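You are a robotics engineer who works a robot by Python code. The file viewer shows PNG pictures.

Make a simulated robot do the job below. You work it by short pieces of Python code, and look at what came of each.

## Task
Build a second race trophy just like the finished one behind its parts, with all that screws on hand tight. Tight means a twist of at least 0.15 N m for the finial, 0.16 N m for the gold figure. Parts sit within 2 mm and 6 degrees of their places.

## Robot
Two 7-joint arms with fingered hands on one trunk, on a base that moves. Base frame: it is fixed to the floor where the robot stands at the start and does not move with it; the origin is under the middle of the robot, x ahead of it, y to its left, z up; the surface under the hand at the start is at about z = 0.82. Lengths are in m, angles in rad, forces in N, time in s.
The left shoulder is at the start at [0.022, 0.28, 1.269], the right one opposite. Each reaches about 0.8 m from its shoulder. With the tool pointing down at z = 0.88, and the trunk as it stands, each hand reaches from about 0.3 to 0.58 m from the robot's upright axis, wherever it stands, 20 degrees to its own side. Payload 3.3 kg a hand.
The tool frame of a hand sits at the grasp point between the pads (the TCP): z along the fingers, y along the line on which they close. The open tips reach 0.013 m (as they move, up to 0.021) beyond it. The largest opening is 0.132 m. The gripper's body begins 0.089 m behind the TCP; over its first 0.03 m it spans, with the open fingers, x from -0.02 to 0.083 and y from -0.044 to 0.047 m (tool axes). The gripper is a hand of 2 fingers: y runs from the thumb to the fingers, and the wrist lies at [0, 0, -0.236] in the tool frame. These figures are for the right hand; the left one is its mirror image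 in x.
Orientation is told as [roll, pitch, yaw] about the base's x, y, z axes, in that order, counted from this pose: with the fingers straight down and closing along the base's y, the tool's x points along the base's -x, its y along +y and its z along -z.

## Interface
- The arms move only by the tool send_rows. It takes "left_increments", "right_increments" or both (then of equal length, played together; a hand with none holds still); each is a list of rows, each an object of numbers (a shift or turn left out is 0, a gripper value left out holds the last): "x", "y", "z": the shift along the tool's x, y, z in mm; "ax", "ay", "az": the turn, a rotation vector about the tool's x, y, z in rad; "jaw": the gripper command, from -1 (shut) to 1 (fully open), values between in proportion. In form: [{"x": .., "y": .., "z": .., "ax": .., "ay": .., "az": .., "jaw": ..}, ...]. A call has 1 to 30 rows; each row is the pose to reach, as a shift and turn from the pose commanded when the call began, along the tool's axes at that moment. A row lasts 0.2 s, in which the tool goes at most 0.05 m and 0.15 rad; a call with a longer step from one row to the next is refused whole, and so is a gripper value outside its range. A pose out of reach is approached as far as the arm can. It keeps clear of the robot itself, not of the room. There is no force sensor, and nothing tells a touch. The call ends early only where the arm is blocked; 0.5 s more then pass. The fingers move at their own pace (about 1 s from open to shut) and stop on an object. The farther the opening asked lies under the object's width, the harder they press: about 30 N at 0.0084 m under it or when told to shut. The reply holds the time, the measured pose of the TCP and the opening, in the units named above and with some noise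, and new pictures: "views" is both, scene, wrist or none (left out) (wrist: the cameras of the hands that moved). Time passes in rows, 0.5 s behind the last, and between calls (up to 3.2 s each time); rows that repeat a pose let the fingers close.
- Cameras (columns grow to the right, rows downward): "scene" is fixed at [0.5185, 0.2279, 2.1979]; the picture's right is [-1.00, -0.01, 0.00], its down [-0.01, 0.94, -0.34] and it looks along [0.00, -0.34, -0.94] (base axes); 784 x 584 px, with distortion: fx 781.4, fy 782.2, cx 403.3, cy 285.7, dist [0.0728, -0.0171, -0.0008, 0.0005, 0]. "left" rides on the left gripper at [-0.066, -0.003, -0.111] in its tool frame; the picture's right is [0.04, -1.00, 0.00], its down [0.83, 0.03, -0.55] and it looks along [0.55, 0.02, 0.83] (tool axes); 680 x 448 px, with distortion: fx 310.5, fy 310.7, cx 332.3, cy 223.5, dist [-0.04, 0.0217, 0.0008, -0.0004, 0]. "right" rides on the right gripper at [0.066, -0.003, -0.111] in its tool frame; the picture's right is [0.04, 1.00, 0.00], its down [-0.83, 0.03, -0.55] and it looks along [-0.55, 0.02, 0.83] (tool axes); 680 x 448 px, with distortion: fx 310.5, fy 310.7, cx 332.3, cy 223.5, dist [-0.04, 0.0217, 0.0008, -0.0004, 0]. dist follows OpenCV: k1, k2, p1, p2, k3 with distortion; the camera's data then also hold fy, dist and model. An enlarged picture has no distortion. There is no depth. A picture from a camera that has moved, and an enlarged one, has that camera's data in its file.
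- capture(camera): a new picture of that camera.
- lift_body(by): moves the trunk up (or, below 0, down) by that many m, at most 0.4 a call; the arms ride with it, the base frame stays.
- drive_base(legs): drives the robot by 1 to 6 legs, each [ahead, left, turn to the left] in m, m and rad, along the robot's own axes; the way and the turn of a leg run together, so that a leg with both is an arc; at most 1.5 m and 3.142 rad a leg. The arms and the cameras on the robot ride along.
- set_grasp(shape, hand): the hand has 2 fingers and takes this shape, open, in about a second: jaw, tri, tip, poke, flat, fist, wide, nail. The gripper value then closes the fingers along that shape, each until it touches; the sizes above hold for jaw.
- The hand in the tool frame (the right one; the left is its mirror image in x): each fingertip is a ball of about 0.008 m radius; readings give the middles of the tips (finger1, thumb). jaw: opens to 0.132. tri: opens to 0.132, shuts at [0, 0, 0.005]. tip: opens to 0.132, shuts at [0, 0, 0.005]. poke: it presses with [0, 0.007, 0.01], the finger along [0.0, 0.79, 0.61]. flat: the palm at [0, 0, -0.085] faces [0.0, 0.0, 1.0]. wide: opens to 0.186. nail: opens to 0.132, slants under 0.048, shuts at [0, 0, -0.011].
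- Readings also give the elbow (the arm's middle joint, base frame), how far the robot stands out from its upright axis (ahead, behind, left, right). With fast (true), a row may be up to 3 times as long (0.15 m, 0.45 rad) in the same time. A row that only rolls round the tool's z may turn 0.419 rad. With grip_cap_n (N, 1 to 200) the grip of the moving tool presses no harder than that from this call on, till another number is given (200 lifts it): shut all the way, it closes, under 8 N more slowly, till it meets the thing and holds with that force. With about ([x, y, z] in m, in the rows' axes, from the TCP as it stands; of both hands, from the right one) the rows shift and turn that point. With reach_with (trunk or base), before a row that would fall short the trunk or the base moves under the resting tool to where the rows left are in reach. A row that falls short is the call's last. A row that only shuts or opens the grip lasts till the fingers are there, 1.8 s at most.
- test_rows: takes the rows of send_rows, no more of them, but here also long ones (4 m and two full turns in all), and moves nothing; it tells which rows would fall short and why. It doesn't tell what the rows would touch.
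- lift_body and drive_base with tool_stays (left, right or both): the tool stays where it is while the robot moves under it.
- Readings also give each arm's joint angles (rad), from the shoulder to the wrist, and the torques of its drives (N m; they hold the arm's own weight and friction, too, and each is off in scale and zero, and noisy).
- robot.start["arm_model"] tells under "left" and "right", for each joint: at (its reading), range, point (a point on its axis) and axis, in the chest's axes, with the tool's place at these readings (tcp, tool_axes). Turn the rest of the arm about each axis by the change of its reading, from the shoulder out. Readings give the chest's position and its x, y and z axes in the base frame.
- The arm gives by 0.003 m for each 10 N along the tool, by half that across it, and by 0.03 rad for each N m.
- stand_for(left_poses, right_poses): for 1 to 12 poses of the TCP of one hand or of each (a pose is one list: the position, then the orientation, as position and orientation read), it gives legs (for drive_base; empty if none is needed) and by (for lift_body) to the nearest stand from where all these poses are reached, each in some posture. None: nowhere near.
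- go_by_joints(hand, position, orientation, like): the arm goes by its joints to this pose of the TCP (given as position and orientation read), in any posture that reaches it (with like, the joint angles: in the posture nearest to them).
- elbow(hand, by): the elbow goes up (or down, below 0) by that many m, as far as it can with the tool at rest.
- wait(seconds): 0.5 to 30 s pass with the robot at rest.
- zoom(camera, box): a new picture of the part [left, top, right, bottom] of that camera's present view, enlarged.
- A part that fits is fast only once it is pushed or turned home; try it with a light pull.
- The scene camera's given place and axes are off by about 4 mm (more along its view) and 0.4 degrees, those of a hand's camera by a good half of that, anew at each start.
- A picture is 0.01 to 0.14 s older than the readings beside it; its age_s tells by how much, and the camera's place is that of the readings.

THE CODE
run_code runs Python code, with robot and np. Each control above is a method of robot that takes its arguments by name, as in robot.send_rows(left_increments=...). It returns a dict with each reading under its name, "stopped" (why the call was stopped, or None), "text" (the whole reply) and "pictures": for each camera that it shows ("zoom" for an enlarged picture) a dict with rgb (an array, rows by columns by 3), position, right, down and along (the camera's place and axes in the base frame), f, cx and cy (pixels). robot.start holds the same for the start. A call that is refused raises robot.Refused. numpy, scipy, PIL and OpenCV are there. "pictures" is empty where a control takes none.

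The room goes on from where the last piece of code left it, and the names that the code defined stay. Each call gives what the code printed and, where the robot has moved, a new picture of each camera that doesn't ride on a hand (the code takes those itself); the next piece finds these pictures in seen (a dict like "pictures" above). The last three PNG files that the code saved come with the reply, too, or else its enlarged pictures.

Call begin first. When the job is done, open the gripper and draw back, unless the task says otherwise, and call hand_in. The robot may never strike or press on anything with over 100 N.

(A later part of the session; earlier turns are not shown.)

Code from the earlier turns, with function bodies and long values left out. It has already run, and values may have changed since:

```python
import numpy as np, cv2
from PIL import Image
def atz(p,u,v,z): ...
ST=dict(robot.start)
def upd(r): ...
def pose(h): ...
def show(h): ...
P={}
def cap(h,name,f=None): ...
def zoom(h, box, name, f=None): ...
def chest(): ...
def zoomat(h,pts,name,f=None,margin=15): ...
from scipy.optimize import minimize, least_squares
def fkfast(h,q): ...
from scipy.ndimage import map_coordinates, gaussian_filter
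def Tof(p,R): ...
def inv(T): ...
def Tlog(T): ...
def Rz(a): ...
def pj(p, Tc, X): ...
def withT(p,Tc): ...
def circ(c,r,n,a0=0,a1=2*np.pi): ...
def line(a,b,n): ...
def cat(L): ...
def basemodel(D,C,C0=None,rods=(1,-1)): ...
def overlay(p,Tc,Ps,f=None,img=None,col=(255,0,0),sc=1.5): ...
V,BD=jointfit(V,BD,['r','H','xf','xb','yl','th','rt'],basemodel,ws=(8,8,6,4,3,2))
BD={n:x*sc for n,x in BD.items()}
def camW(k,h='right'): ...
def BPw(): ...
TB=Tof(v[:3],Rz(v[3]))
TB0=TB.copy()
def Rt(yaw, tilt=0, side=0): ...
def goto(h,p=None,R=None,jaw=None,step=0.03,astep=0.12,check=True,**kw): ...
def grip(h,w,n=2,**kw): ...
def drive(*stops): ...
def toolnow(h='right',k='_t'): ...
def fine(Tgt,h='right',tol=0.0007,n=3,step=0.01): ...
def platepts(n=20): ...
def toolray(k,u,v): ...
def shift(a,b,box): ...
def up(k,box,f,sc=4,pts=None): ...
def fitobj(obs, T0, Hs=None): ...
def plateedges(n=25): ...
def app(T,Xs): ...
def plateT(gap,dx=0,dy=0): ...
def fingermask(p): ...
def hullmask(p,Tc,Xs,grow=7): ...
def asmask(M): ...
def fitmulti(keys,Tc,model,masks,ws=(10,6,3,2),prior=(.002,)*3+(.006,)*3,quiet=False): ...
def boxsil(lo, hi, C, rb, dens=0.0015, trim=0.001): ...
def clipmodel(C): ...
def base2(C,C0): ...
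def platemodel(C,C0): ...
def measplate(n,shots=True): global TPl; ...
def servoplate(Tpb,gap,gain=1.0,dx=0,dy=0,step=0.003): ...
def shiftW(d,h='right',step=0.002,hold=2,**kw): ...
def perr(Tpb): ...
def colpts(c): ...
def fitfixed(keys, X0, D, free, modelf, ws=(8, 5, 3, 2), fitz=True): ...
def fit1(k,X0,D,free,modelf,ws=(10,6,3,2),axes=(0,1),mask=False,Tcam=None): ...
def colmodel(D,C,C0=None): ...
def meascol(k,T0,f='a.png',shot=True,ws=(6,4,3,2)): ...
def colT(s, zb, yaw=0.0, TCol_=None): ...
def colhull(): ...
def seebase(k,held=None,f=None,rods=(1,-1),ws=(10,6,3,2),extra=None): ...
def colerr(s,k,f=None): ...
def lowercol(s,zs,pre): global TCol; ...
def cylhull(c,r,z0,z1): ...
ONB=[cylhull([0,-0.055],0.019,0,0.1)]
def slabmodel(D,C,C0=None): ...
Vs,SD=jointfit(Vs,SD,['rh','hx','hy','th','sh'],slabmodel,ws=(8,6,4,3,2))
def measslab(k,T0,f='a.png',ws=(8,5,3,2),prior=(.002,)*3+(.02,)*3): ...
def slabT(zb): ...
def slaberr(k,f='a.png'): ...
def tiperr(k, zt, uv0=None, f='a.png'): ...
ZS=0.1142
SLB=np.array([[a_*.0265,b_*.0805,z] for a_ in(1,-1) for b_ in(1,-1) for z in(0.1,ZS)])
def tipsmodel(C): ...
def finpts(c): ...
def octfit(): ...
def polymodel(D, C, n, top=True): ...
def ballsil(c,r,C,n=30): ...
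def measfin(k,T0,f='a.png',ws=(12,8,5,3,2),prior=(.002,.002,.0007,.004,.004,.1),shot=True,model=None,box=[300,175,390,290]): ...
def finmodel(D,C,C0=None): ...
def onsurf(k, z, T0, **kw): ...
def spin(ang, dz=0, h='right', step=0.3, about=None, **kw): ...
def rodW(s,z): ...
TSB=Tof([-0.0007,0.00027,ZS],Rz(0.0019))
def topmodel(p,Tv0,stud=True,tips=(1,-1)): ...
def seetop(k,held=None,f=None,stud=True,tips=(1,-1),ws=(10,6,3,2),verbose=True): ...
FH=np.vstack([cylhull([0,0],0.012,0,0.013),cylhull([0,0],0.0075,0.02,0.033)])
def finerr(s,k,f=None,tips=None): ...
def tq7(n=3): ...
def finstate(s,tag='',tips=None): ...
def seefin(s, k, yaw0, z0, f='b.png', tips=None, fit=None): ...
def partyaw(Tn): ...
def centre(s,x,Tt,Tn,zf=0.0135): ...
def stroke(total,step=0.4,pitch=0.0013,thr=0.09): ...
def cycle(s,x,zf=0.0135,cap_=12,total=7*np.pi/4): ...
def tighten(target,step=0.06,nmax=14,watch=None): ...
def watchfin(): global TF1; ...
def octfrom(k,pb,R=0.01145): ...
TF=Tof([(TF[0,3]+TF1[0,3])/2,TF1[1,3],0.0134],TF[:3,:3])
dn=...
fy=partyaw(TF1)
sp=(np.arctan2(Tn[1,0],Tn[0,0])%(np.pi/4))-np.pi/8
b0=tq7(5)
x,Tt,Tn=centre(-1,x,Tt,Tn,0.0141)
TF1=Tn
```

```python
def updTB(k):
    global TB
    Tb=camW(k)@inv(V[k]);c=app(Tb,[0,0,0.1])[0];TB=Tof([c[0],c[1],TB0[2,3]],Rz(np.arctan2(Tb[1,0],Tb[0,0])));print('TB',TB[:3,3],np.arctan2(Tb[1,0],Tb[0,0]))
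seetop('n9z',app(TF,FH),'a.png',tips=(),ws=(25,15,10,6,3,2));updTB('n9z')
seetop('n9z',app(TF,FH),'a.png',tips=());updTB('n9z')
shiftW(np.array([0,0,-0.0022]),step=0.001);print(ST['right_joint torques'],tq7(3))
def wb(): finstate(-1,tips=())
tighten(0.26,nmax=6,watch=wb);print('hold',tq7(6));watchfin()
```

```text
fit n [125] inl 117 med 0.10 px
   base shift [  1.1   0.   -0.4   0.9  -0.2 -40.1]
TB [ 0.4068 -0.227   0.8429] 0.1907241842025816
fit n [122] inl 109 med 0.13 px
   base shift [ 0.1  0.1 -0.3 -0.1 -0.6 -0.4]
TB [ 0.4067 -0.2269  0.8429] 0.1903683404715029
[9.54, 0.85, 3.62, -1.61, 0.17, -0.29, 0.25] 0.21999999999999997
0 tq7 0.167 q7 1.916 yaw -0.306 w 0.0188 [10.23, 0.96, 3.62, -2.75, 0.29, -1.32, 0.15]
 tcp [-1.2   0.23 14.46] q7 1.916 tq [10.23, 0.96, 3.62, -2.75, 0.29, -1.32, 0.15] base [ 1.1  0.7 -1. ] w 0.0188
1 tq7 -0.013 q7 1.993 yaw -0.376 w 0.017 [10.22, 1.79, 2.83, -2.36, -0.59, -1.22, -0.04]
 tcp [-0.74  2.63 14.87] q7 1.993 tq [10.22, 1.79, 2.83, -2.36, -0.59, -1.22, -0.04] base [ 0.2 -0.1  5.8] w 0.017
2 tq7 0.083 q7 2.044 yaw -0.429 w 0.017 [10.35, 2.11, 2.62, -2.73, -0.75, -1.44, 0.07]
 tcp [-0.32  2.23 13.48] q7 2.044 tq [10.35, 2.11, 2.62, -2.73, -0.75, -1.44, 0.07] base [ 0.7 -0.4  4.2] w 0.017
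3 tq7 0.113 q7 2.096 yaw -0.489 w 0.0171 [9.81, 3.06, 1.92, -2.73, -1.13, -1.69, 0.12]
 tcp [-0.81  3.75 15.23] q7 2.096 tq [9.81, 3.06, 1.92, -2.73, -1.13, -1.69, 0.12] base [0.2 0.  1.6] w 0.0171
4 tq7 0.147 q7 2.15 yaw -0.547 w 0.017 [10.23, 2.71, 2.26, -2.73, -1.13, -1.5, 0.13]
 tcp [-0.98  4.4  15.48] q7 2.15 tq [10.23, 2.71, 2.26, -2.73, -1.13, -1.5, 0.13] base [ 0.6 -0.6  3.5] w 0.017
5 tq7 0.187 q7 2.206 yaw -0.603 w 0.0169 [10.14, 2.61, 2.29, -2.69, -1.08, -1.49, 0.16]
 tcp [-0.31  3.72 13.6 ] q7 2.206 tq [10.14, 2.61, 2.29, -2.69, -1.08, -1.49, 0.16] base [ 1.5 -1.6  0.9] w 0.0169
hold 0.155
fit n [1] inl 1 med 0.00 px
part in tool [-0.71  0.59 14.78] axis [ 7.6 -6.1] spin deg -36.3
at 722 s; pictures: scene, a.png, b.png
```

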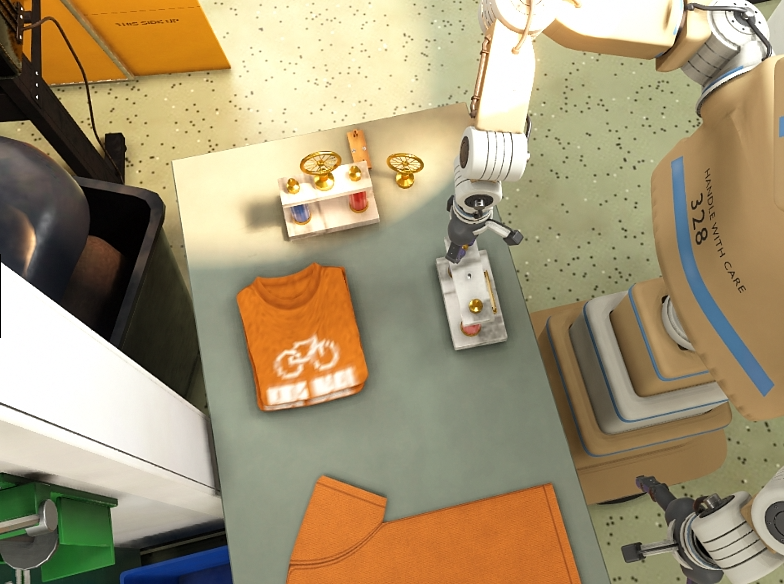

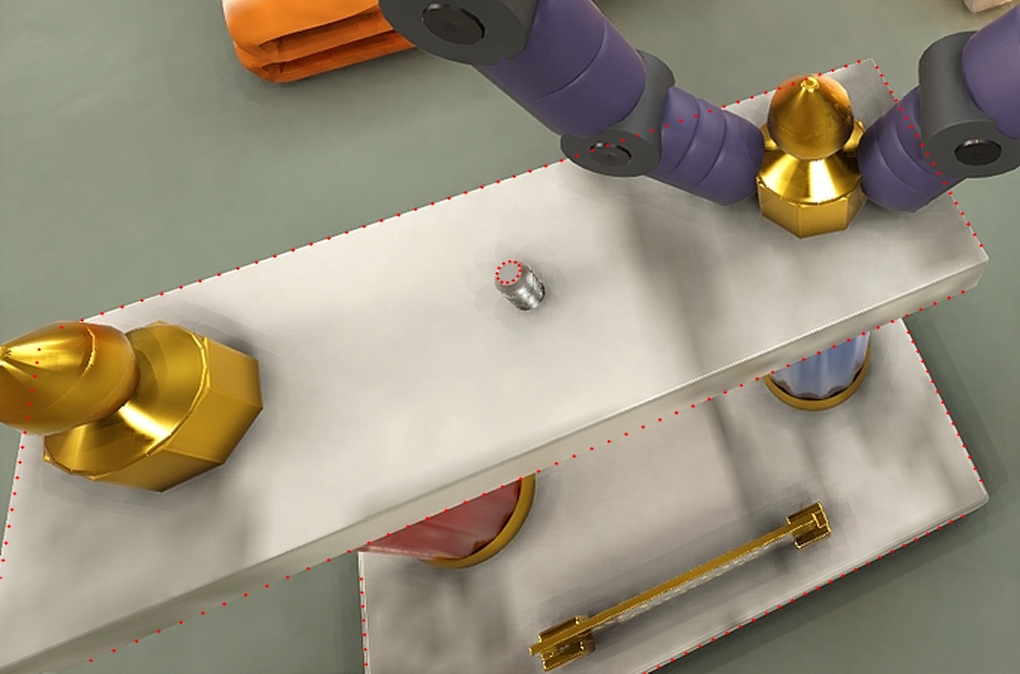

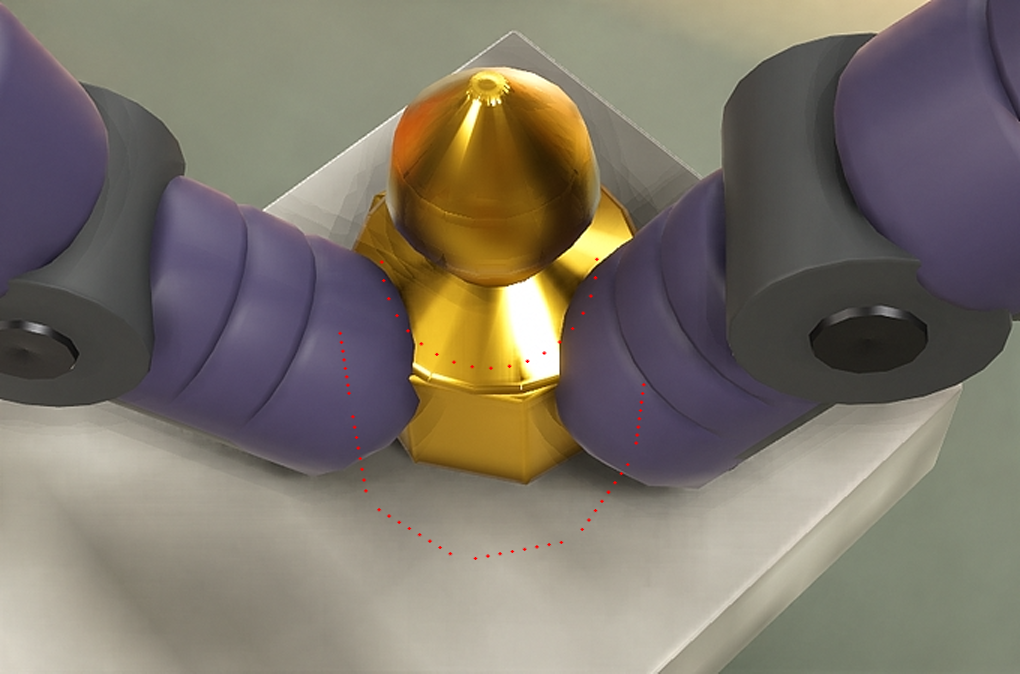

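```python
grip('right',0.04,n=2)
shiftW(np.array([0,0,0.08]),step=0.012,hold=0)
goto('right',[0.36,-0.235,1.05],Rt(0.2,0.1));grip('right',0.11)
ONTOP=[FH+[0,0.055,ZS],FH+[0,-0.055,ZS]]
def survey(k,f='a.png',stud=True,upd_=True):
    global TSB
    zoomat('right',BPw()+list(app(TB,SLB))+list(app(TB,np.vstack(ONTOP))),k,margin=8);p=P[k];Tv0=inv(TB)@camW(k);m=fingermask(p).copy();m2=m.copy()
    for H_ in ONB+ONTOP: m|=hullmask(p,Tv0,H_,13)
    for H_ in ONTOP: m2|=hullmask(p,Tv0,H_,13)
    Tv=fitmulti([k],Tv0,lambda C,C0:cat([basemodel(BD,C,rods=()),clipmodel(C)]),{k:m},prior=(.002,)*3+(.002,.002,.02));V[k]=Tv;print('base',(Tlog(inv(TB)@camW(k)@inv(Tv))*1000).round(1))
    i0=48 if stud else 60
    def sm(C,C0): S,St=slabmodel(SD,C);return S[i0:],St[i0:]
    Ts=fitmulti([k],inv(TSB)@Tv,sm,{k:m2},ws=(8,5,3,2),prior=(.002,.002,.00005,.0003,.0003,.02));Tn=Tv@inv(Ts);print('slab',(Tlog(Tn)*1000).round(2))
    if upd_: TSB=Tof([Tn[0,3],Tn[1,3],ZS],Rz(np.arctan2(Tn[1,0],Tn[0,0])));updTB(k)
    im=overlay(p,Tv,basemodel(BD,Tv[:3,3],rods=())[0]);overlay(p,Ts,sm(Ts[:3,3],0)[0],f,img=im,col=(0,0,255))
upd(robot.wait(seconds=0.5));survey('k2')
zoomat('right',app(TB,ONTOP[0]),'k2B','b.png',10);zoomat('right',app(TB,ONTOP[1]),'k2A','c.png',10)
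```

```text
grip 0.0426 [[0.0002, 0.029, 0.0047], [0.0004, -0.0278, 0.0039]]
grip 0.1095 [[-0.0002, 0.0632, 0.0046], [-0.0006, -0.0638, 0.0051]]
fit n [114] inl 87 med 0.15 px
base [ 1.3 -1.6 -0.1 -4.5  0.2 -0.2]
fit n [120] inl 116 med 0.26 px
slab [ -0.93  -0.19 114.21   0.03   0.22  -1.21]
TB [ 0.4083 -0.2278  0.8429] 0.19019244778745262
at 729 s; pictures: scene, a.png, b.png, c.png
```

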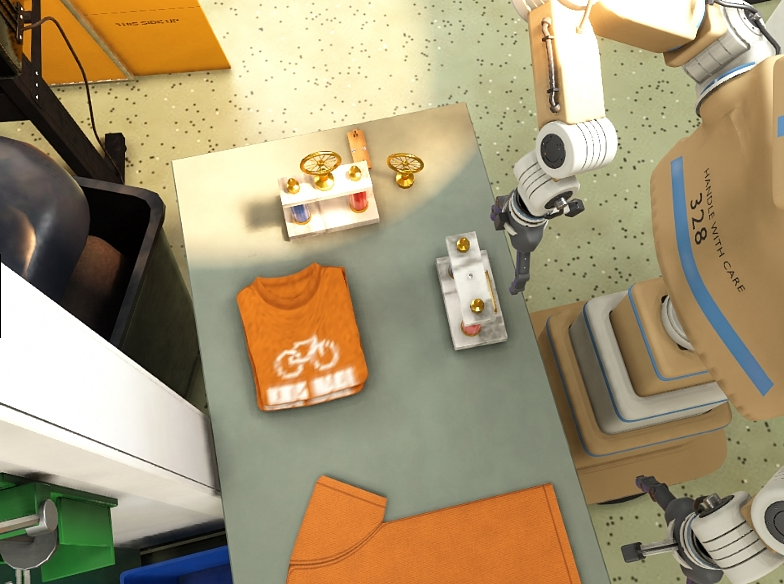

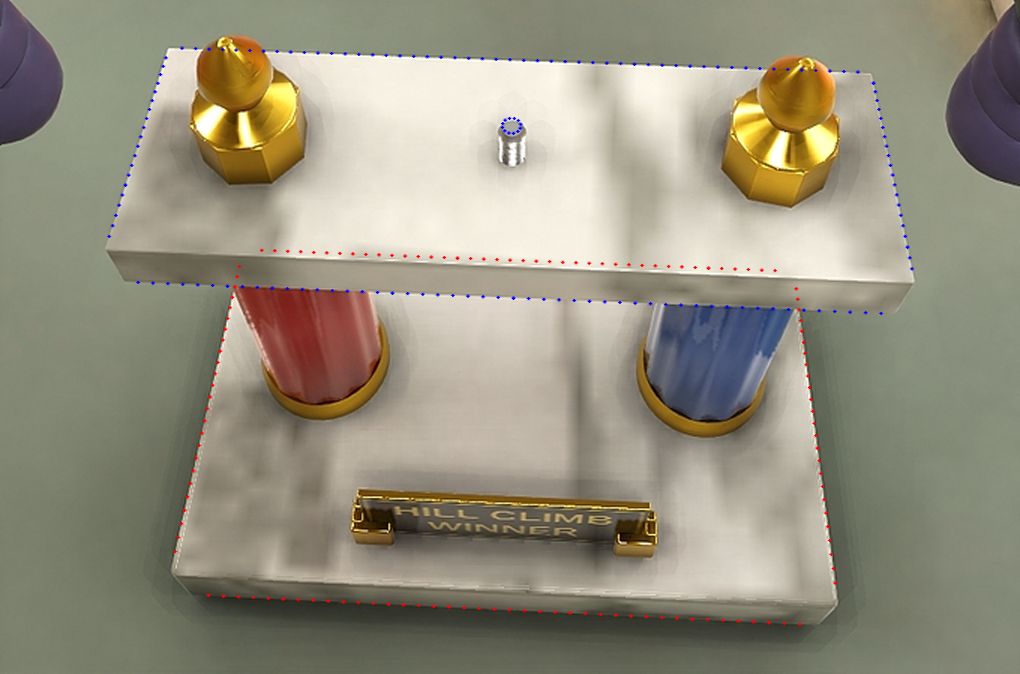

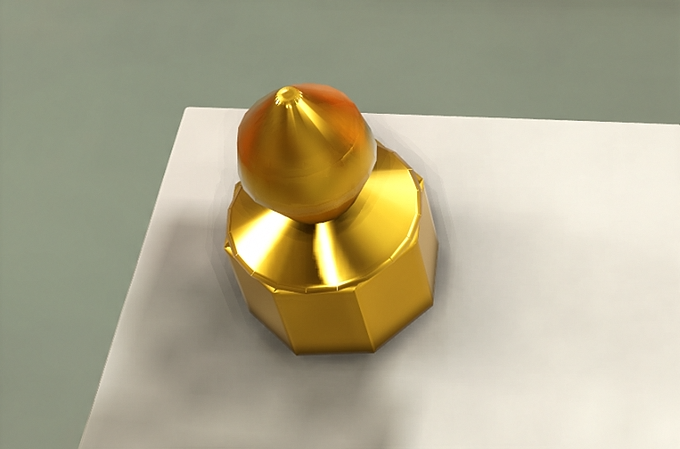

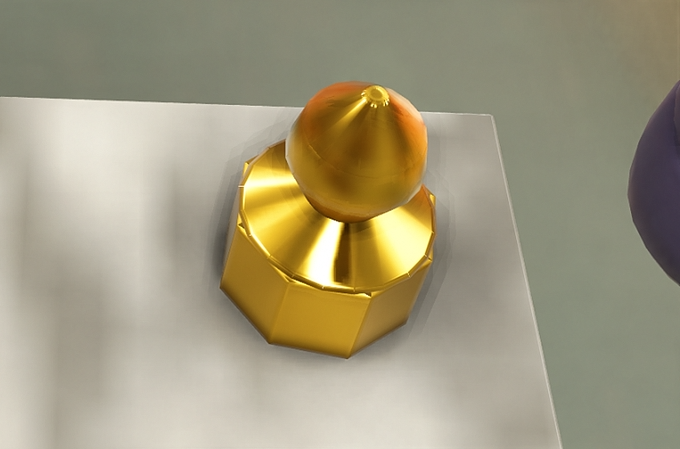

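```python
def octB(k,pb,Tv):
    Q=np.array([atz(withT(P[k],Tv),*uv,ZS+0.0003) for uv in pb])[:,:2];c0=Q.mean(0)+(Q.mean(0)-Tv[:2,3])/np.linalg.norm(Q.mean(0)-Tv[:2,3])*0.009
    c=least_squares(lambda c:np.linalg.norm(Q-c,axis=1)-0.01145,c0).x;a_=np.arctan2(*(Q-c).T[::-1]);a_=np.angle(np.exp(8j*a_).mean())/8;print(c*1000,np.degrees(a_));return c,a_
cA,aA=octB('k2A',((220,285),(269,343),(348,358),(406,324)),V['k2']);cB,aB=octB('k2B',((250,313),(296,354),(373,352),(434,304)),V['k2'])
def tqs(n=4):
    return np.mean([ST['right_joint torques']]+[upd(robot.wait(seconds=0.5))['right_joint torques'] for i in range(n-1)],0)
def force(t0,n=3):
    # force that the hand puts on the thing (base frame), and twist about the tool's z
    d=tqs(n)-t0;cp,cR=chest();p,R,pts,axs=fkfast('right',np.array(ST['right_joint angles']))
    J=np.c_[np.cross(axs,p-pts),axs@R[:,2]];w=1/np.array([.4,.7,.25,.35,.08,.12,.02])
    s=np.linalg.lstsq(J*w[:,None],d*w,rcond=None)[0];return cR@s[:3],s[3]
def regrip(s,ab,yaw_near,lead=0.06,zf=0.0140):
    by=np.arctan2(TB[1,0],TB[0,0]);yaws=by+ab+np.pi/8+np.arange(-16,17)*np.pi/4+lead;gy=yaws[np.argmin(abs(yaws-yaw_near))]
    grip('right',0.034)
    goto('right',rodW(s,ZS+0.06),Rt(gy+0.1));goto('right',rodW(s,ZS+0.035),Rt(gy))
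    fine(Tof(rodW(s,ZS+zf+0.001),Rt(gy)),n=1,step=0.005)
    Tn=inv(toolnow())@TB@Tof([0,s*.055,ZS],Rz(ab))
    for i in range(4):
        Tt=seetop('n9z',None,tips=(),verbose=False);Tn=inv(Tt)@Tof([0,s*.055,ZS+0.0003],Rz(ab))
        Tn=measfin('n10z',Tn,'b.png',prior=(.002,.002,.00002,.0002,.0002,.1),ws=(10,6,4,3,2));d=Tn[:3,3]-[0,0,zf]
        if np.hypot(*d[:2])<0.0005 and abs(d[2])<0.0006 or i==3: break
        shiftW(pose('right')[1]@d*0.75)
    return Tn
TF1=regrip(-1,aA,0.9)
t0=tqs(5);print(t0)
grip('right',0.0,n=3,grip_cap_n=30);print(force(t0))
```

```text
[ -0.0547 -55.5201] 11.275175838073046
[ 0.09   54.6064] -17.461600991419292
grip 0.0343 [[-0.0004, 0.0249, 0.0056], [0.0003, -0.0249, 0.0042]]
fine err mm [0.01 0.48 0.37] [-0.2 -3.7 -1.1]
fit n [43] inl 37 med 0.30 px
part in tool [-0.26  0.1  14.91] axis [-6.3  0.8] spin deg -154.7
fit n [39] inl 36 med 0.24 px
part in tool [-0.16  0.07 14.9 ] axis [-7.6  0.6] spin deg -154.8
fit n [38] inl 37 med 0.29 px
part in tool [-0.07 -0.26 14.15] axis [-7.7  1.6] spin deg -154.9
[ 9.74   0.466  3.152 -1.9   -0.034 -0.11  -0.05 ]
grip 0.0122 [[-0.0003, 0.0129, 0.0035], [0.0001, -0.0128, 0.0034]]
(array([-1.9299,  0.1654,  1.18  ]), np.float64(-0.0033223240506903926))
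at 741 s; pictures: scene, b.png
```

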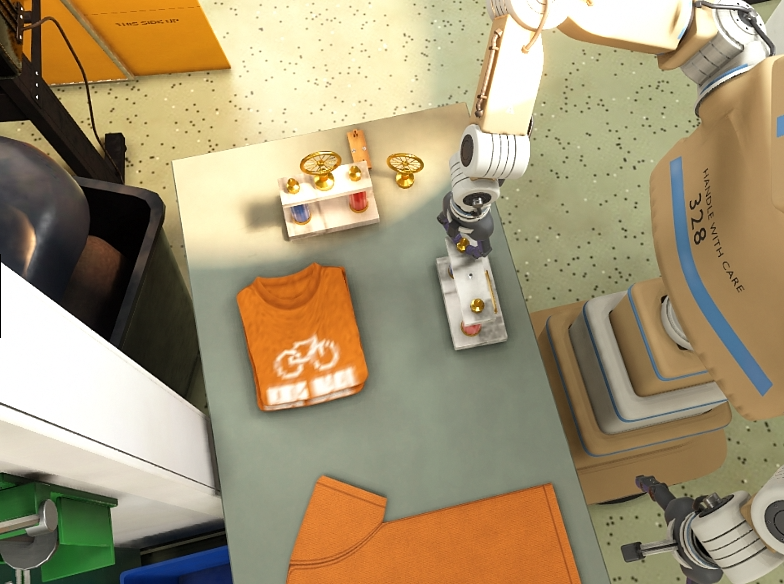

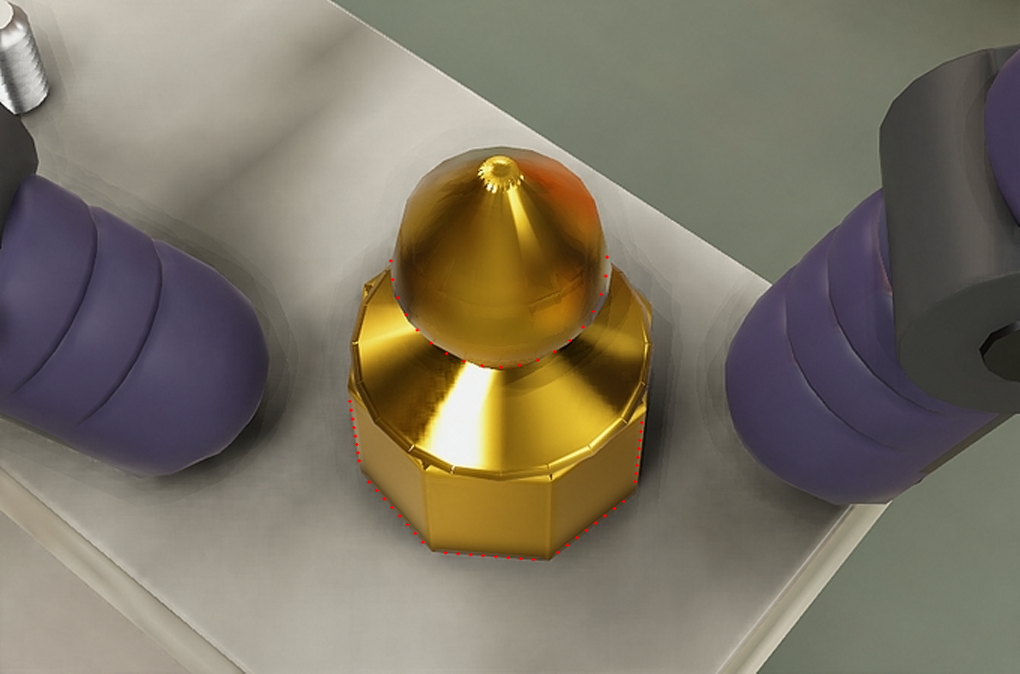

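```python
watchfin();show('right');print(ST['right_fingertips']);zoom('scene',[435,215,495,275],'sz','a.png')
```

```text
fit n [22] inl 19 med 0.15 px
part in tool [-0.81  0.12 14.16] axis [ 9.1 22.4] spin deg -157.4
right t 740.8 p [0.419, -0.2814, 0.9713] o [0.009, 0.001, 0.837] w 0.0122 q [1.997, 0.295, -2.194, 1.773, -1.005, 0.298, 0.829] tq [9.65, -0.24, 3.47, -1.21, 0.06, 0.39, -0.05]
[[-0.0003, 0.0129, 0.0035], [0.0001, -0.0128, 0.0034]]
at 741 s; pictures: b.png, a.png
```

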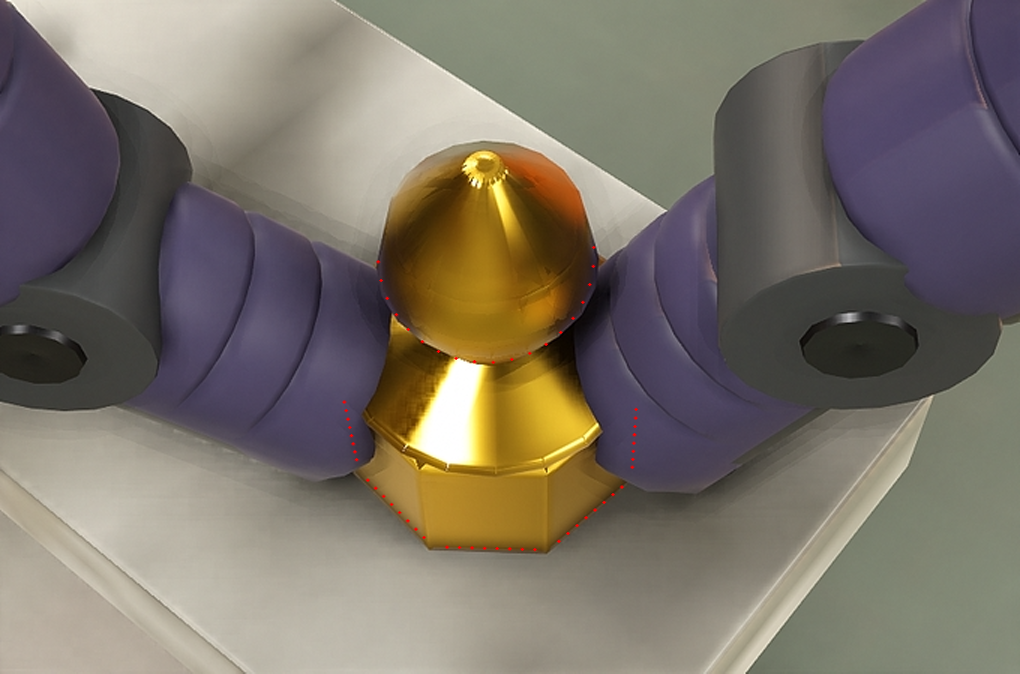

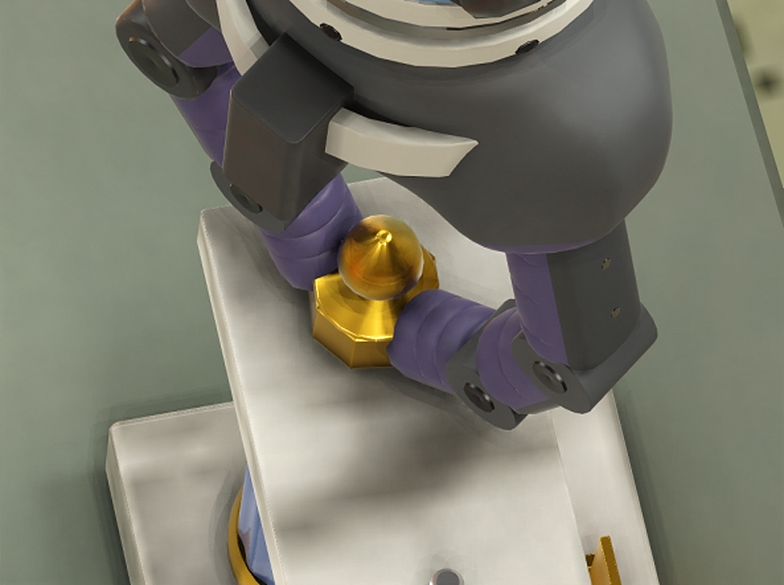

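```python
shiftW(np.array([0.0002,0,-0.0009]),step=0.001);print(force(t0))
def tighten2(target,nmax,step=0.04):
    global TF1
    for i in range(nmax):
        spin(step,0,step=0.02);F,tz=force(t0)
        TF1=measfin('n10z',TF1,'b.png',prior=(.003,.003,.00002,.003,.003,.3),ws=(10,6,4,3,2))
        print('>>',i,'F',F.round(1),'twist %.3f'%tz,'tq7',ST['right_joint torques'][6],'yaw',ST['right_orientation'][2],'w',ST['right_gripper_width'])
        if tz>target or np.hypot(*TF1[:2,3])>0.002: break
tighten2(0.29,10);finstate(-1,tips=())
```

```text
(array([-1.3196, -1.5561,  1.388 ]), np.float64(-0.00934712600960965))
fit n [25] inl 23 med 0.15 px
part in tool [-1.02  0.8  14.17] axis [-4.4 14. ] spin deg -157.4
>> 0 F [-0.2 -0.   0.5] twist 0.040 tq7 -0.02 yaw 0.797 w 0.0125
fit n [25] inl 18 med 0.19 px
part in tool [-1.03  1.07 14.17] axis [-5.5 11.1] spin deg -158.2
>> 1 F [-1.6  0.4  1. ] twist 0.023 tq7 -0.04 yaw 0.757 w 0.0128
fit n [32] inl 29 med 0.34 px
part in tool [-1.63  0.87 14.17] axis [-4.8 10.1] spin deg -157.7
>> 2 F [-1.7  0.4  1.1] twist 0.043 tq7 0.01 yaw 0.713 w 0.0127
fit n [30] inl 27 med 0.30 px
part in tool [-1.03  0.87 14.17] axis [-8.1  9.5] spin deg -157.8
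>> 3 F [-0.3  0.8 -0.6] twist 0.046 tq7 -0.01 yaw 0.68 w 0.0128
fit n [26] inl 24 med 0.22 px
part in tool [-0.84  1.28 14.17] axis [-11.1   4.4] spin deg -157.9
>> 4 F [-1.5  0.8  2.3] twist 0.067 tq7 0.01 yaw 0.638 w 0.0129
fit n [32] inl 29 med 0.27 px
part in tool [-0.68  1.41 14.17] axis [-11.3   3.5] spin deg -158.2
>> 5 F [-0.8  0.3  3.2] twist 0.060 tq7 0.01 yaw 0.6 w 0.0129
fit n [33] inl 27 med 0.38 px
part in tool [-0.51  1.43 14.16] axis [-11.7   2. ] spin deg -159.3
>> 6 F [-0.7  0.3  3.2] twist 0.063 tq7 0.0 yaw 0.559 w 0.0129
fit n [28] inl 25 med 0.30 px
part in tool [-0.96  1.39 14.17] axis [-5.8  3.1] spin deg -158.3
>> 7 F [-1.2  0.4  3.1] twist 0.060 tq7 0.01 yaw 0.521 w 0.0129
fit n [31] inl 29 med 0.20 px
part in tool [-0.77  1.44 14.16] axis [-6.6  4.3] spin deg -158.4
>> 8 F [-0.8  0.3  3.3] twist 0.060 tq7 -0.01 yaw 0.479 w 0.0128
fit n [30] inl 27 med 0.34 px
part in tool [-0.6   1.43 14.16] axis [-7.3  3.4] spin deg -158.6
>> 9 F [-0.7  0.3  3.3] twist 0.070 tq7 0.02 yaw 0.442 w 0.0128
 tcp [ 0.57 -2.59 11.54] q7 1.216 tq [10.89, 0.71, 3.85, -2.15, 0.03, 0.06, 0.02] base [-0.8 -0.1 -3.1] w 0.0128
at 759 s; pictures: scene, b.png
```

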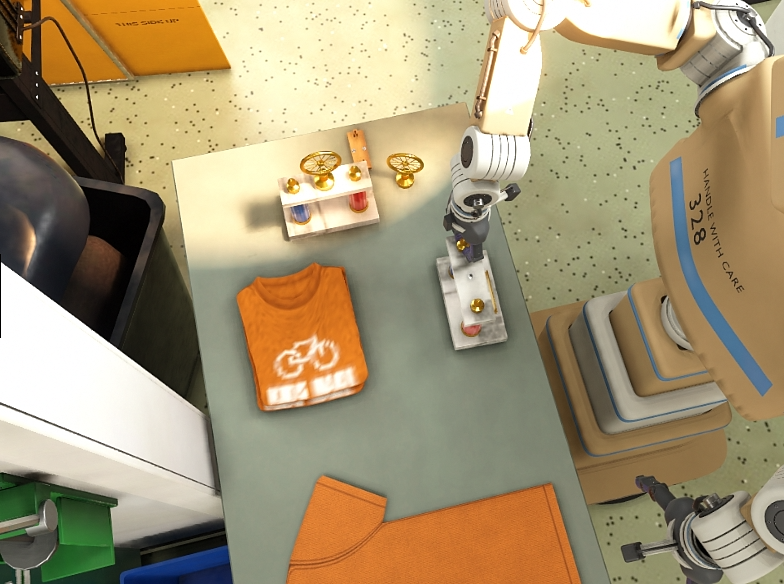

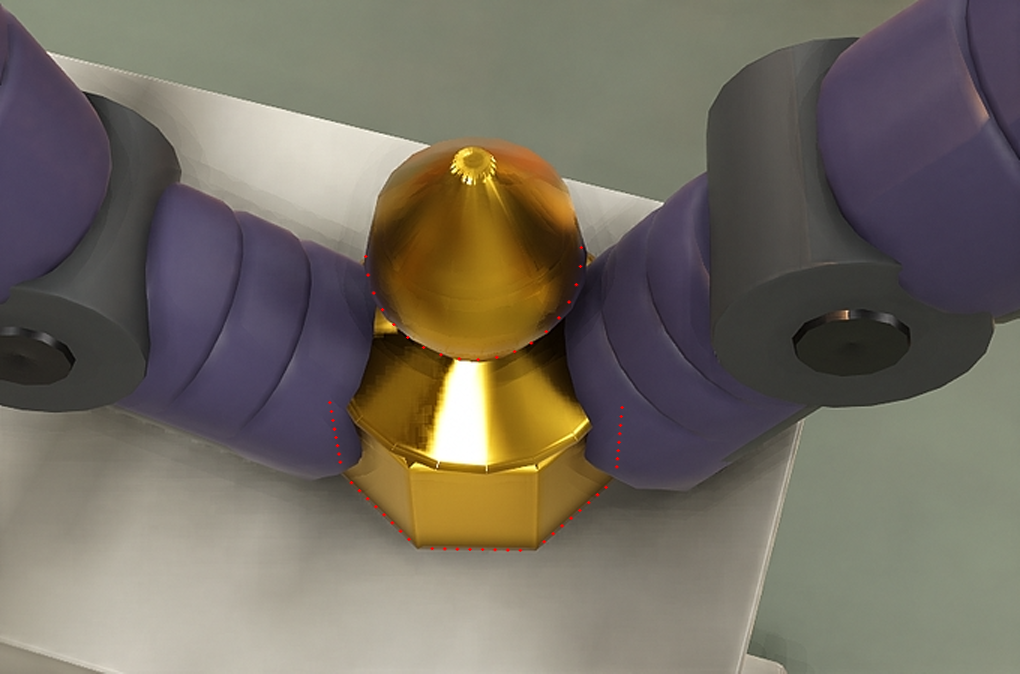

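```python
shiftW(np.array([0.0,0,-0.0008]),step=0.001);print(force(t0))
tighten2(0.2,10,step=0.1);show('right')
```

```text
(array([-1.987 ,  0.7729,  1.541 ]), np.float64(0.08354621029031854))
fit n [30] inl 28 med 0.32 px
part in tool [-0.38  1.33 14.16] axis [-14.8   3.9] spin deg -158.9
>> 0 F [-0.4  0.2  1.1] twist 0.063 tq7 0.0 yaw 0.34 w 0.0128
fit n [27] inl 25 med 0.14 px
part in tool [-0.63  1.32 14.16] axis [-13.6   3.5] spin deg -158.9
>> 1 F [-1.1  0.3  1.3] twist 0.073 tq7 0.01 yaw 0.243 w 0.0128
fit n [29] inl 26 med 0.27 px
part in tool [-0.33  1.35 14.16] axis [-13.2   2.6] spin deg -158.5
>> 2 F [-0.6  0.5  1.1] twist 0.066 tq7 0.02 yaw 0.14 w 0.0129
fit n [31] inl 28 med 0.27 px
part in tool [-0.46  1.41 14.16] axis [-7.3  1.7] spin deg -158.6
>> 3 F [-0.9  0.3  3. ] twist 0.077 tq7 0.03 yaw 0.041 w 0.0128
fit n [28] inl 24 med 0.30 px
part in tool [ 0.17  1.33 14.16] axis [-6.5 -0.1] spin deg -159.6
>> 4 F [0.4 0.6 1. ] twist 0.053 tq7 -0.03 yaw -0.064 w 0.0128
fit n [27] inl 25 med 0.31 px
part in tool [ 0.03  1.34 14.16] axis [-8.5 -0.9] spin deg -158.9
>> 5 F [0.1 0.6 1.2] twist 0.063 tq7 0.01 yaw -0.16 w 0.0128
fit n [31] inl 28 med 0.32 px
part in tool [ 0.18  1.33 14.16] axis [-9.1 -0.9] spin deg -159.0
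>> 6 F [0.3 0.6 1.4] twist 0.029 tq7 -0.04 yaw -0.26 w 0.0128
fit n [29] inl 27 med 0.28 px
part in tool [-1.1   1.52 14.16] axis [-5.7 -8.9] spin deg -158.7
>> 7 F [-1.4  0.2  1.8] twist 0.103 tq7 0.06 yaw -0.359 w 0.0128
fit n [34] inl 31 med 0.35 px
part in tool [-0.32  1.34 14.16] axis [-8.7 -6.6] spin deg -159.4
>> 8 F [-0.   0.5  1.1] twist 0.109 tq7 0.06 yaw -0.46 w 0.0128
fit n [32] inl 30 med 0.27 px
part in tool [ 0.17  1.27 14.15] axis [-10.8  -5. ] spin deg -159.5
>> 9 F [-0.2  0.5  1.4] twist 0.042 tq7 -0.04 yaw -0.564 w 0.0126
right t 783.6 p [0.4188, -0.2825, 0.971] o [-0.002, -0.003, -0.564] w 0.0126 q [1.902, 0.342, -2.032, 1.756, -1.175, 0.229, 2.185] tq [10.26, 0.19, 3.67, -1.63, 0.07, -0.16, -0.04]
at 784 s; pictures: scene, b.png
```

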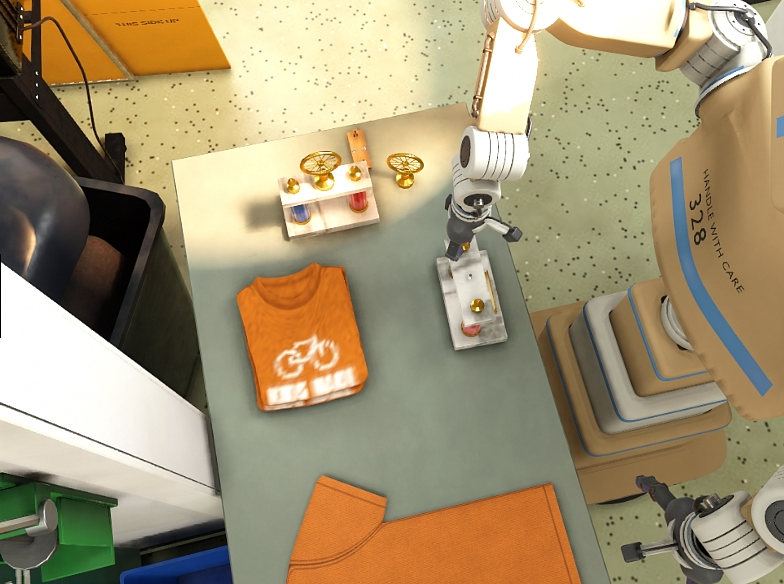

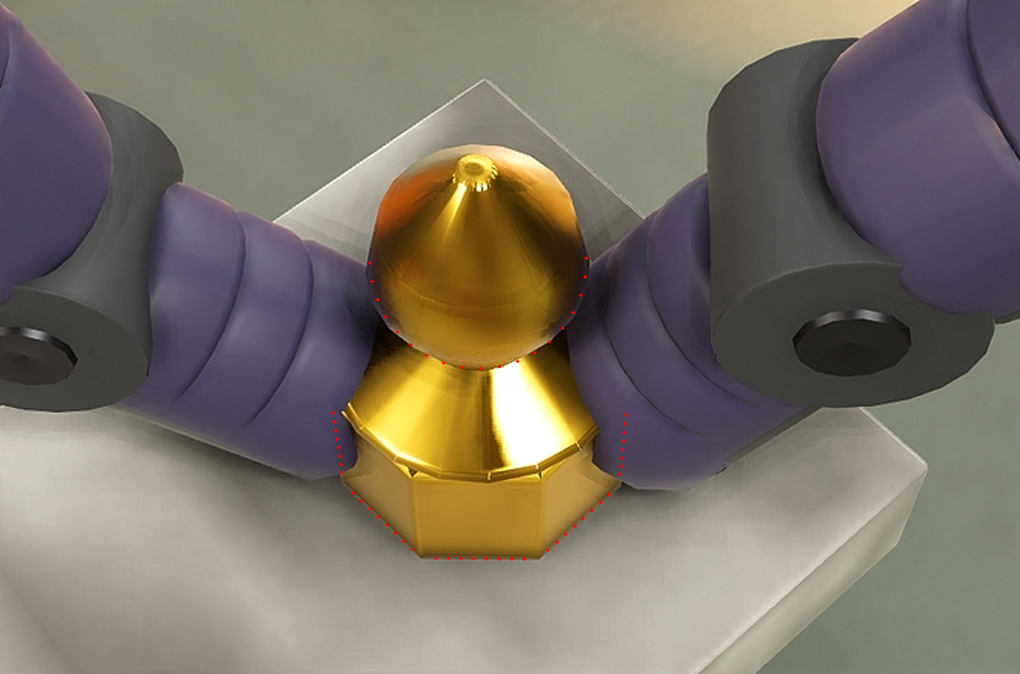

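```python
grip('right',0.04,n=2)
shiftW(np.array([0,0,0.08]),step=0.012,hold=0)
by=np.arctan2(TB[1,0],TB[0,0])
goto('right',app(TB,[-0.06,0,0.21])[0],Rt(by,0.1));grip('right',0.132)
drive((-0.17,-0.10,0.234))
def lowview(k,z=0.068,xb=-0.10,tilt=0.55):
    by=np.arctan2(TB[1,0],TB[0,0])
    goto('right',app(TB,[xb-0.01,0,0.18])[0],Rt(by,0.3));goto('right',app(TB,[xb,0,z])[0],Rt(by,tilt));upd(robot.wait(seconds=0.5));show('right')
    cap('right',k,'a.png');zoomat('right',app(TB,np.vstack([ONTOP[0],cylhull([0,.055],.02,.09,.1)])),k+'B','b.png',4);zoomat('right',app(TB,np.vstack([ONTOP[1],cylhull([0,-.055],.02,.09,.1)])),k+'A','c.png',4)
    print(app(inv(TB),camW(k)[:3,3]))
lowview('v1',z=0.06)
```

```text
grip 0.0415 [[-0.0006, 0.03, 0.0049], [-0.0005, -0.0287, 0.0058]]
grip 0.1317 [[-0.0006, 0.0742, 0.0053], [0.0012, -0.0749, 0.005]]
robot -0.1372 -0.1378 0.237 uw [-0.165  -0.1029] chest [-0.1364, -0.133, 1.2686] out [0.371, 0.297, 0.558, 0.383]
right t 795.7 p [0.3113, -0.2477, 0.9017] o [0.003, -0.553, 0.183] w 0.1317 q [1.7, 0.382, -2.217, 2.096, -1.052, -0.742, 1.702] tq [9.41, 0.73, 3.32, 0.34, -0.04, -0.56, -0.03]
[[-0.2154 -0.005   0.1167]]
at 796 s; pictures: scene, a.png, b.png, c.png
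```

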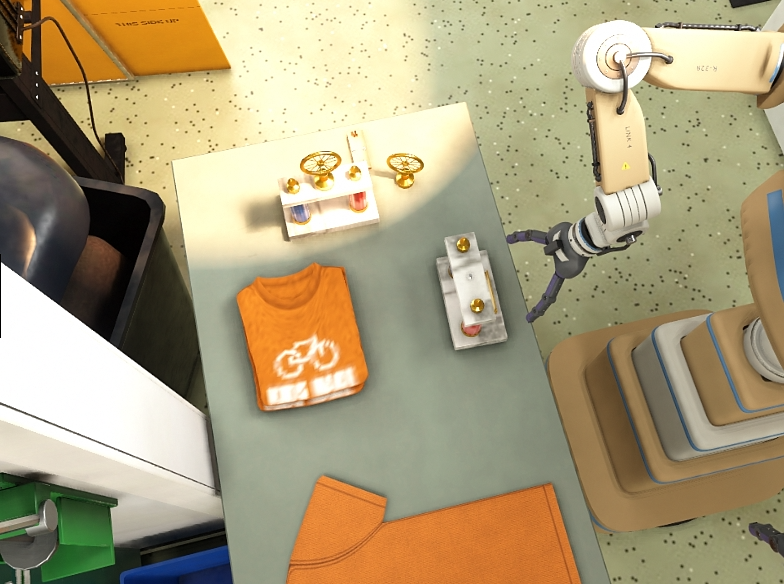

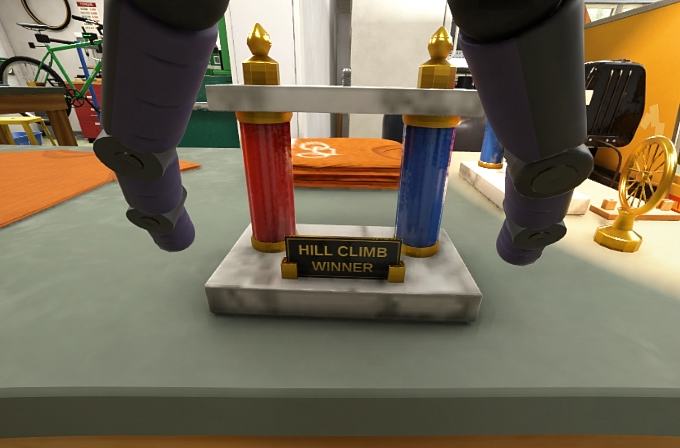

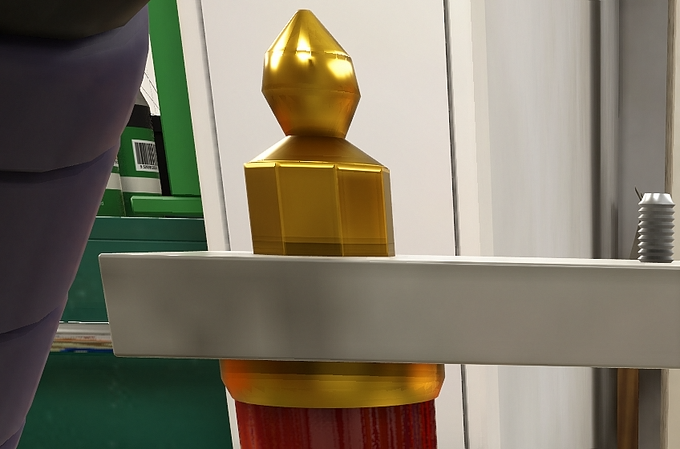

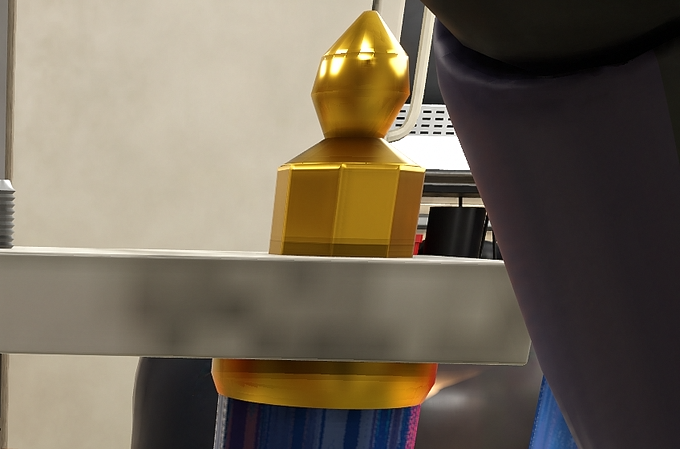

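```python
def lowfit(k):
    ks=[k,k+'A',k+'B'];Tv0=inv(TB)@camW(k)
    def mod(C,C0):
        L=[basemodel(BD,C,rods=())];L[0]=(L[0][0][:40],L[0][1][:40])
        for z in(0,-SD['th']):
            a_,b_=line([-0.026,-.077,z],[-0.026,.077,z],120);L.append((app(TSB,a_),b_))
        for s in(1,-1):
            a_,b_=line([-0.026,s*.0799,-.002],[-0.026,s*.0799,-.012],10);L.append((app(TSB,a_),b_))
        return cat(L)
    return fitmulti(ks,Tv0,mod,{q:fingermask(P[q]) for q in ks},ws=(8,5,3,2),prior=(.0006,)*3+(.003,)*3)
def tipheight(k,s,Tv,f=None):
    p=P[k];out=[]
    # upper flanks of the tip cone, and the foot's top edge
    def model(z):
        L=[]
        C=Tv[:3,3]-[0,s*.055,0];e=np.cross(C/np.linalg.norm(C),[0,0,1.]);e/=np.linalg.norm(e)
        return np.array([0,s*.055,ZS+z]),e
    g=gaussian_filter(p['rgb'].astype(float),(0.7,0.7,0))
    for name,rad,zs in(('tip',0,np.arange(.030,.038,.00002)),('foot top',-0.0105,np.arange(.011,.015,.00002))):
        prof=0
        for dy in((-.0003,0,.0003) if rad==0 else(-.002,-.001,0,.001,.002)):
            C=Tv[:3,3]-[0,s*.055,0];C[2]=0;C/=np.linalg.norm(C);e=np.cross([0,0,1.],C)
            Xs=np.array([0,s*.055,ZS])-rad*C+dy*e+np.outer(zs,[0,0,1]);uv=pj(p,Tv,Xs)
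            prof=prof+np.stack([map_coordinates(g[...,c],[uv[:,1],uv[:,0]],order=3,mode='nearest') for c in range(3)],1)
        gr=np.linalg.norm(np.gradient(prof,axis=0),axis=1) if rad==0 else prof.sum(1)
        out.append((name,round(zs[gr.argmax()]*1000,2)))
    print(k,out)
Tv=lowfit('v1');print(Tlog(inv(Tv)@inv(TB)@camW('v1'))*1000)
tipheight('v1B',1,Tv);tipheight('v1A',-1,Tv)
zs=np.array([0,.0129,.0335]);ims=[]
for k,s in(('v1B',1),('v1A',-1)):
    ims.append(overlay(P[k],Tv,np.vstack([circ([0,s*.055,ZS+z],r_,24)[0] for z,r_ in((0,.011),(.0129,.011),(.034,.001))]),sc=1.5)[:,250:720])
Image.fromarray(np.hstack(ims)).save('a.png')
```

```text
fit n [194, 79, 113] inl 366 med 0.29 px
[  4.7745   1.9429  -2.1743   0.9186 -20.682   -7.4051]
v1B [('tip', np.float64(33.38)), ('foot top', np.float64(12.28))]
v1A [('tip', np.float64(33.84)), ('foot top', np.float64(12.42))]
at 796 s; pictures: a.png
```

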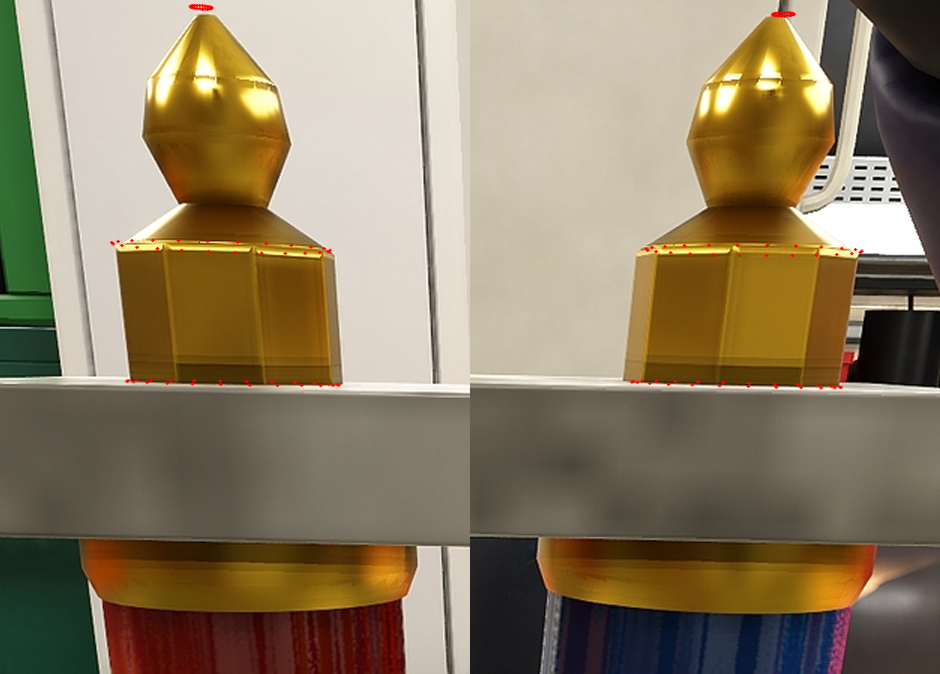

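```python
import matplotlib;matplotlib.use('Agg');import matplotlib.pyplot as plt
def profiles(k,f='a.png'):
    Tv=inv(TB)@camW(k);fig,ax=plt.subplots(2,1,figsize=(13,8))
    for s,kk in((1,k+'B'),(-1,k+'A')):
        p=P[kk];g=p['rgb'].astype(float);zs=np.arange(-.018,.037,.00004);C=Tv[:3,3]-[0,s*.055,0];C[2]=0;C/=np.linalg.norm(C);e=np.cross([0,0,1.],C);pr=0
        for dy in(-.0006,-.0003,0,.0003,.0006):
            uv=pj(p,Tv,np.array([0,s*.055,ZS])+0.0105*C+dy*e+np.outer(zs,[0,0,1]));pr=pr+np.stack([map_coordinates(g[...,c],[uv[:,1],uv[:,0]],order=3,mode='nearest') for c in range(3)],1)/5
        ax[0].plot(zs*1000,pr.mean(1),label=kk);ax[1].plot(zs*1000,pr[:,2],label=kk)
        gr=np.linalg.norm(np.gradient(gaussian_filter(pr,(3,0)),axis=0),axis=1)
        pk=lambda a_,b_,v:round(float(zs[(zs>a_)&(zs<b_)][v[(zs>a_)&(zs<b_)].argmax()]*1000),2)
        print(kk,'slab bottom',pk(-.017,-.012,gr),'slab top',pk(-.002,.002,gr),'foot top',pk(.011,.0145,pr.sum(1)),'tip',pk(.031,.036,gr))
    for a_ in ax:a_.legend();a_.grid();a_.set_xticks(np.arange(-18,38,2))
    plt.tight_layout();plt.savefig(f);plt.close()
try: profiles('v1')
except Exception as ex: print(ex)
Image.fromarray(np.hstack([up('v1B',(230,150,410,275),None,4),up('v1A',(260,150,440,275),None,4)])).save('b.png')
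```

```text
Traceback (most recent call last):
  File "code101", line 2, in <module>
    import matplotlib;matplotlib.use('Agg');import matplotlib.pyplot as plt
    ^^^^^^^^^^^^^^^^^
ModuleNotFoundError: No module named 'matplotlib'
at 796 s; pictures: none, as the robot has not moved
```

```python
def profiles(k):
    Tv=inv(TB)@camW(k)
    for s,kk in((1,k+'B'),(-1,k+'A')):
        p=P[kk];g=p['rgb'].astype(float);zs=np.arange(-.018,.037,.00004);C=Tv[:3,3]-[0,s*.055,0];C[2]=0;C/=np.linalg.norm(C);e=np.cross([0,0,1.],C);pr=0
        for dy in(-.0006,-.0003,0,.0003,.0006):
            uv=pj(p,Tv,np.array([0,s*.055,ZS])+0.0105*C+dy*e+np.outer(zs,[0,0,1]));pr=pr+np.stack([map_coordinates(g[...,c],[uv[:,1],uv[:,0]],order=3,mode='nearest') for c in range(3)],1)/5
        gr=np.linalg.norm(np.gradient(gaussian_filter(pr,(3,0)),axis=0),axis=1)
        pk=lambda a_,b_,v:round(float(zs[(zs>a_)&(zs<b_)][v[(zs>a_)&(zs<b_)].argmax()]*1000),2)
        r_=[pk(-.017,-.012,gr),pk(-.002,.002,gr),pk(.011,.0145,pr.sum(1)),pk(.031,.036,gr)]
        print(kk,'slab bottom, slab top, foot top, tip',r_,'over slab bottom',np.round(np.array(r_)-r_[0],2))
profiles('v1')
Image.fromarray(np.hstack([up('v1B',(230,150,410,275),None,4),up('v1A',(260,150,440,275),None,4)])).save('b.png')
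```

```text
v1B slab bottom, slab top, foot top, tip [-16.12, -0.6, 11.88, 31.96] over slab bottom [ 0.   15.52 28.   48.08]
v1A slab bottom, slab top, foot top, tip [-16.12, -0.72, 12.32, 31.8] over slab bottom [ 0.   15.4  28.44 47.92]
at 796 s; pictures: b.png
```

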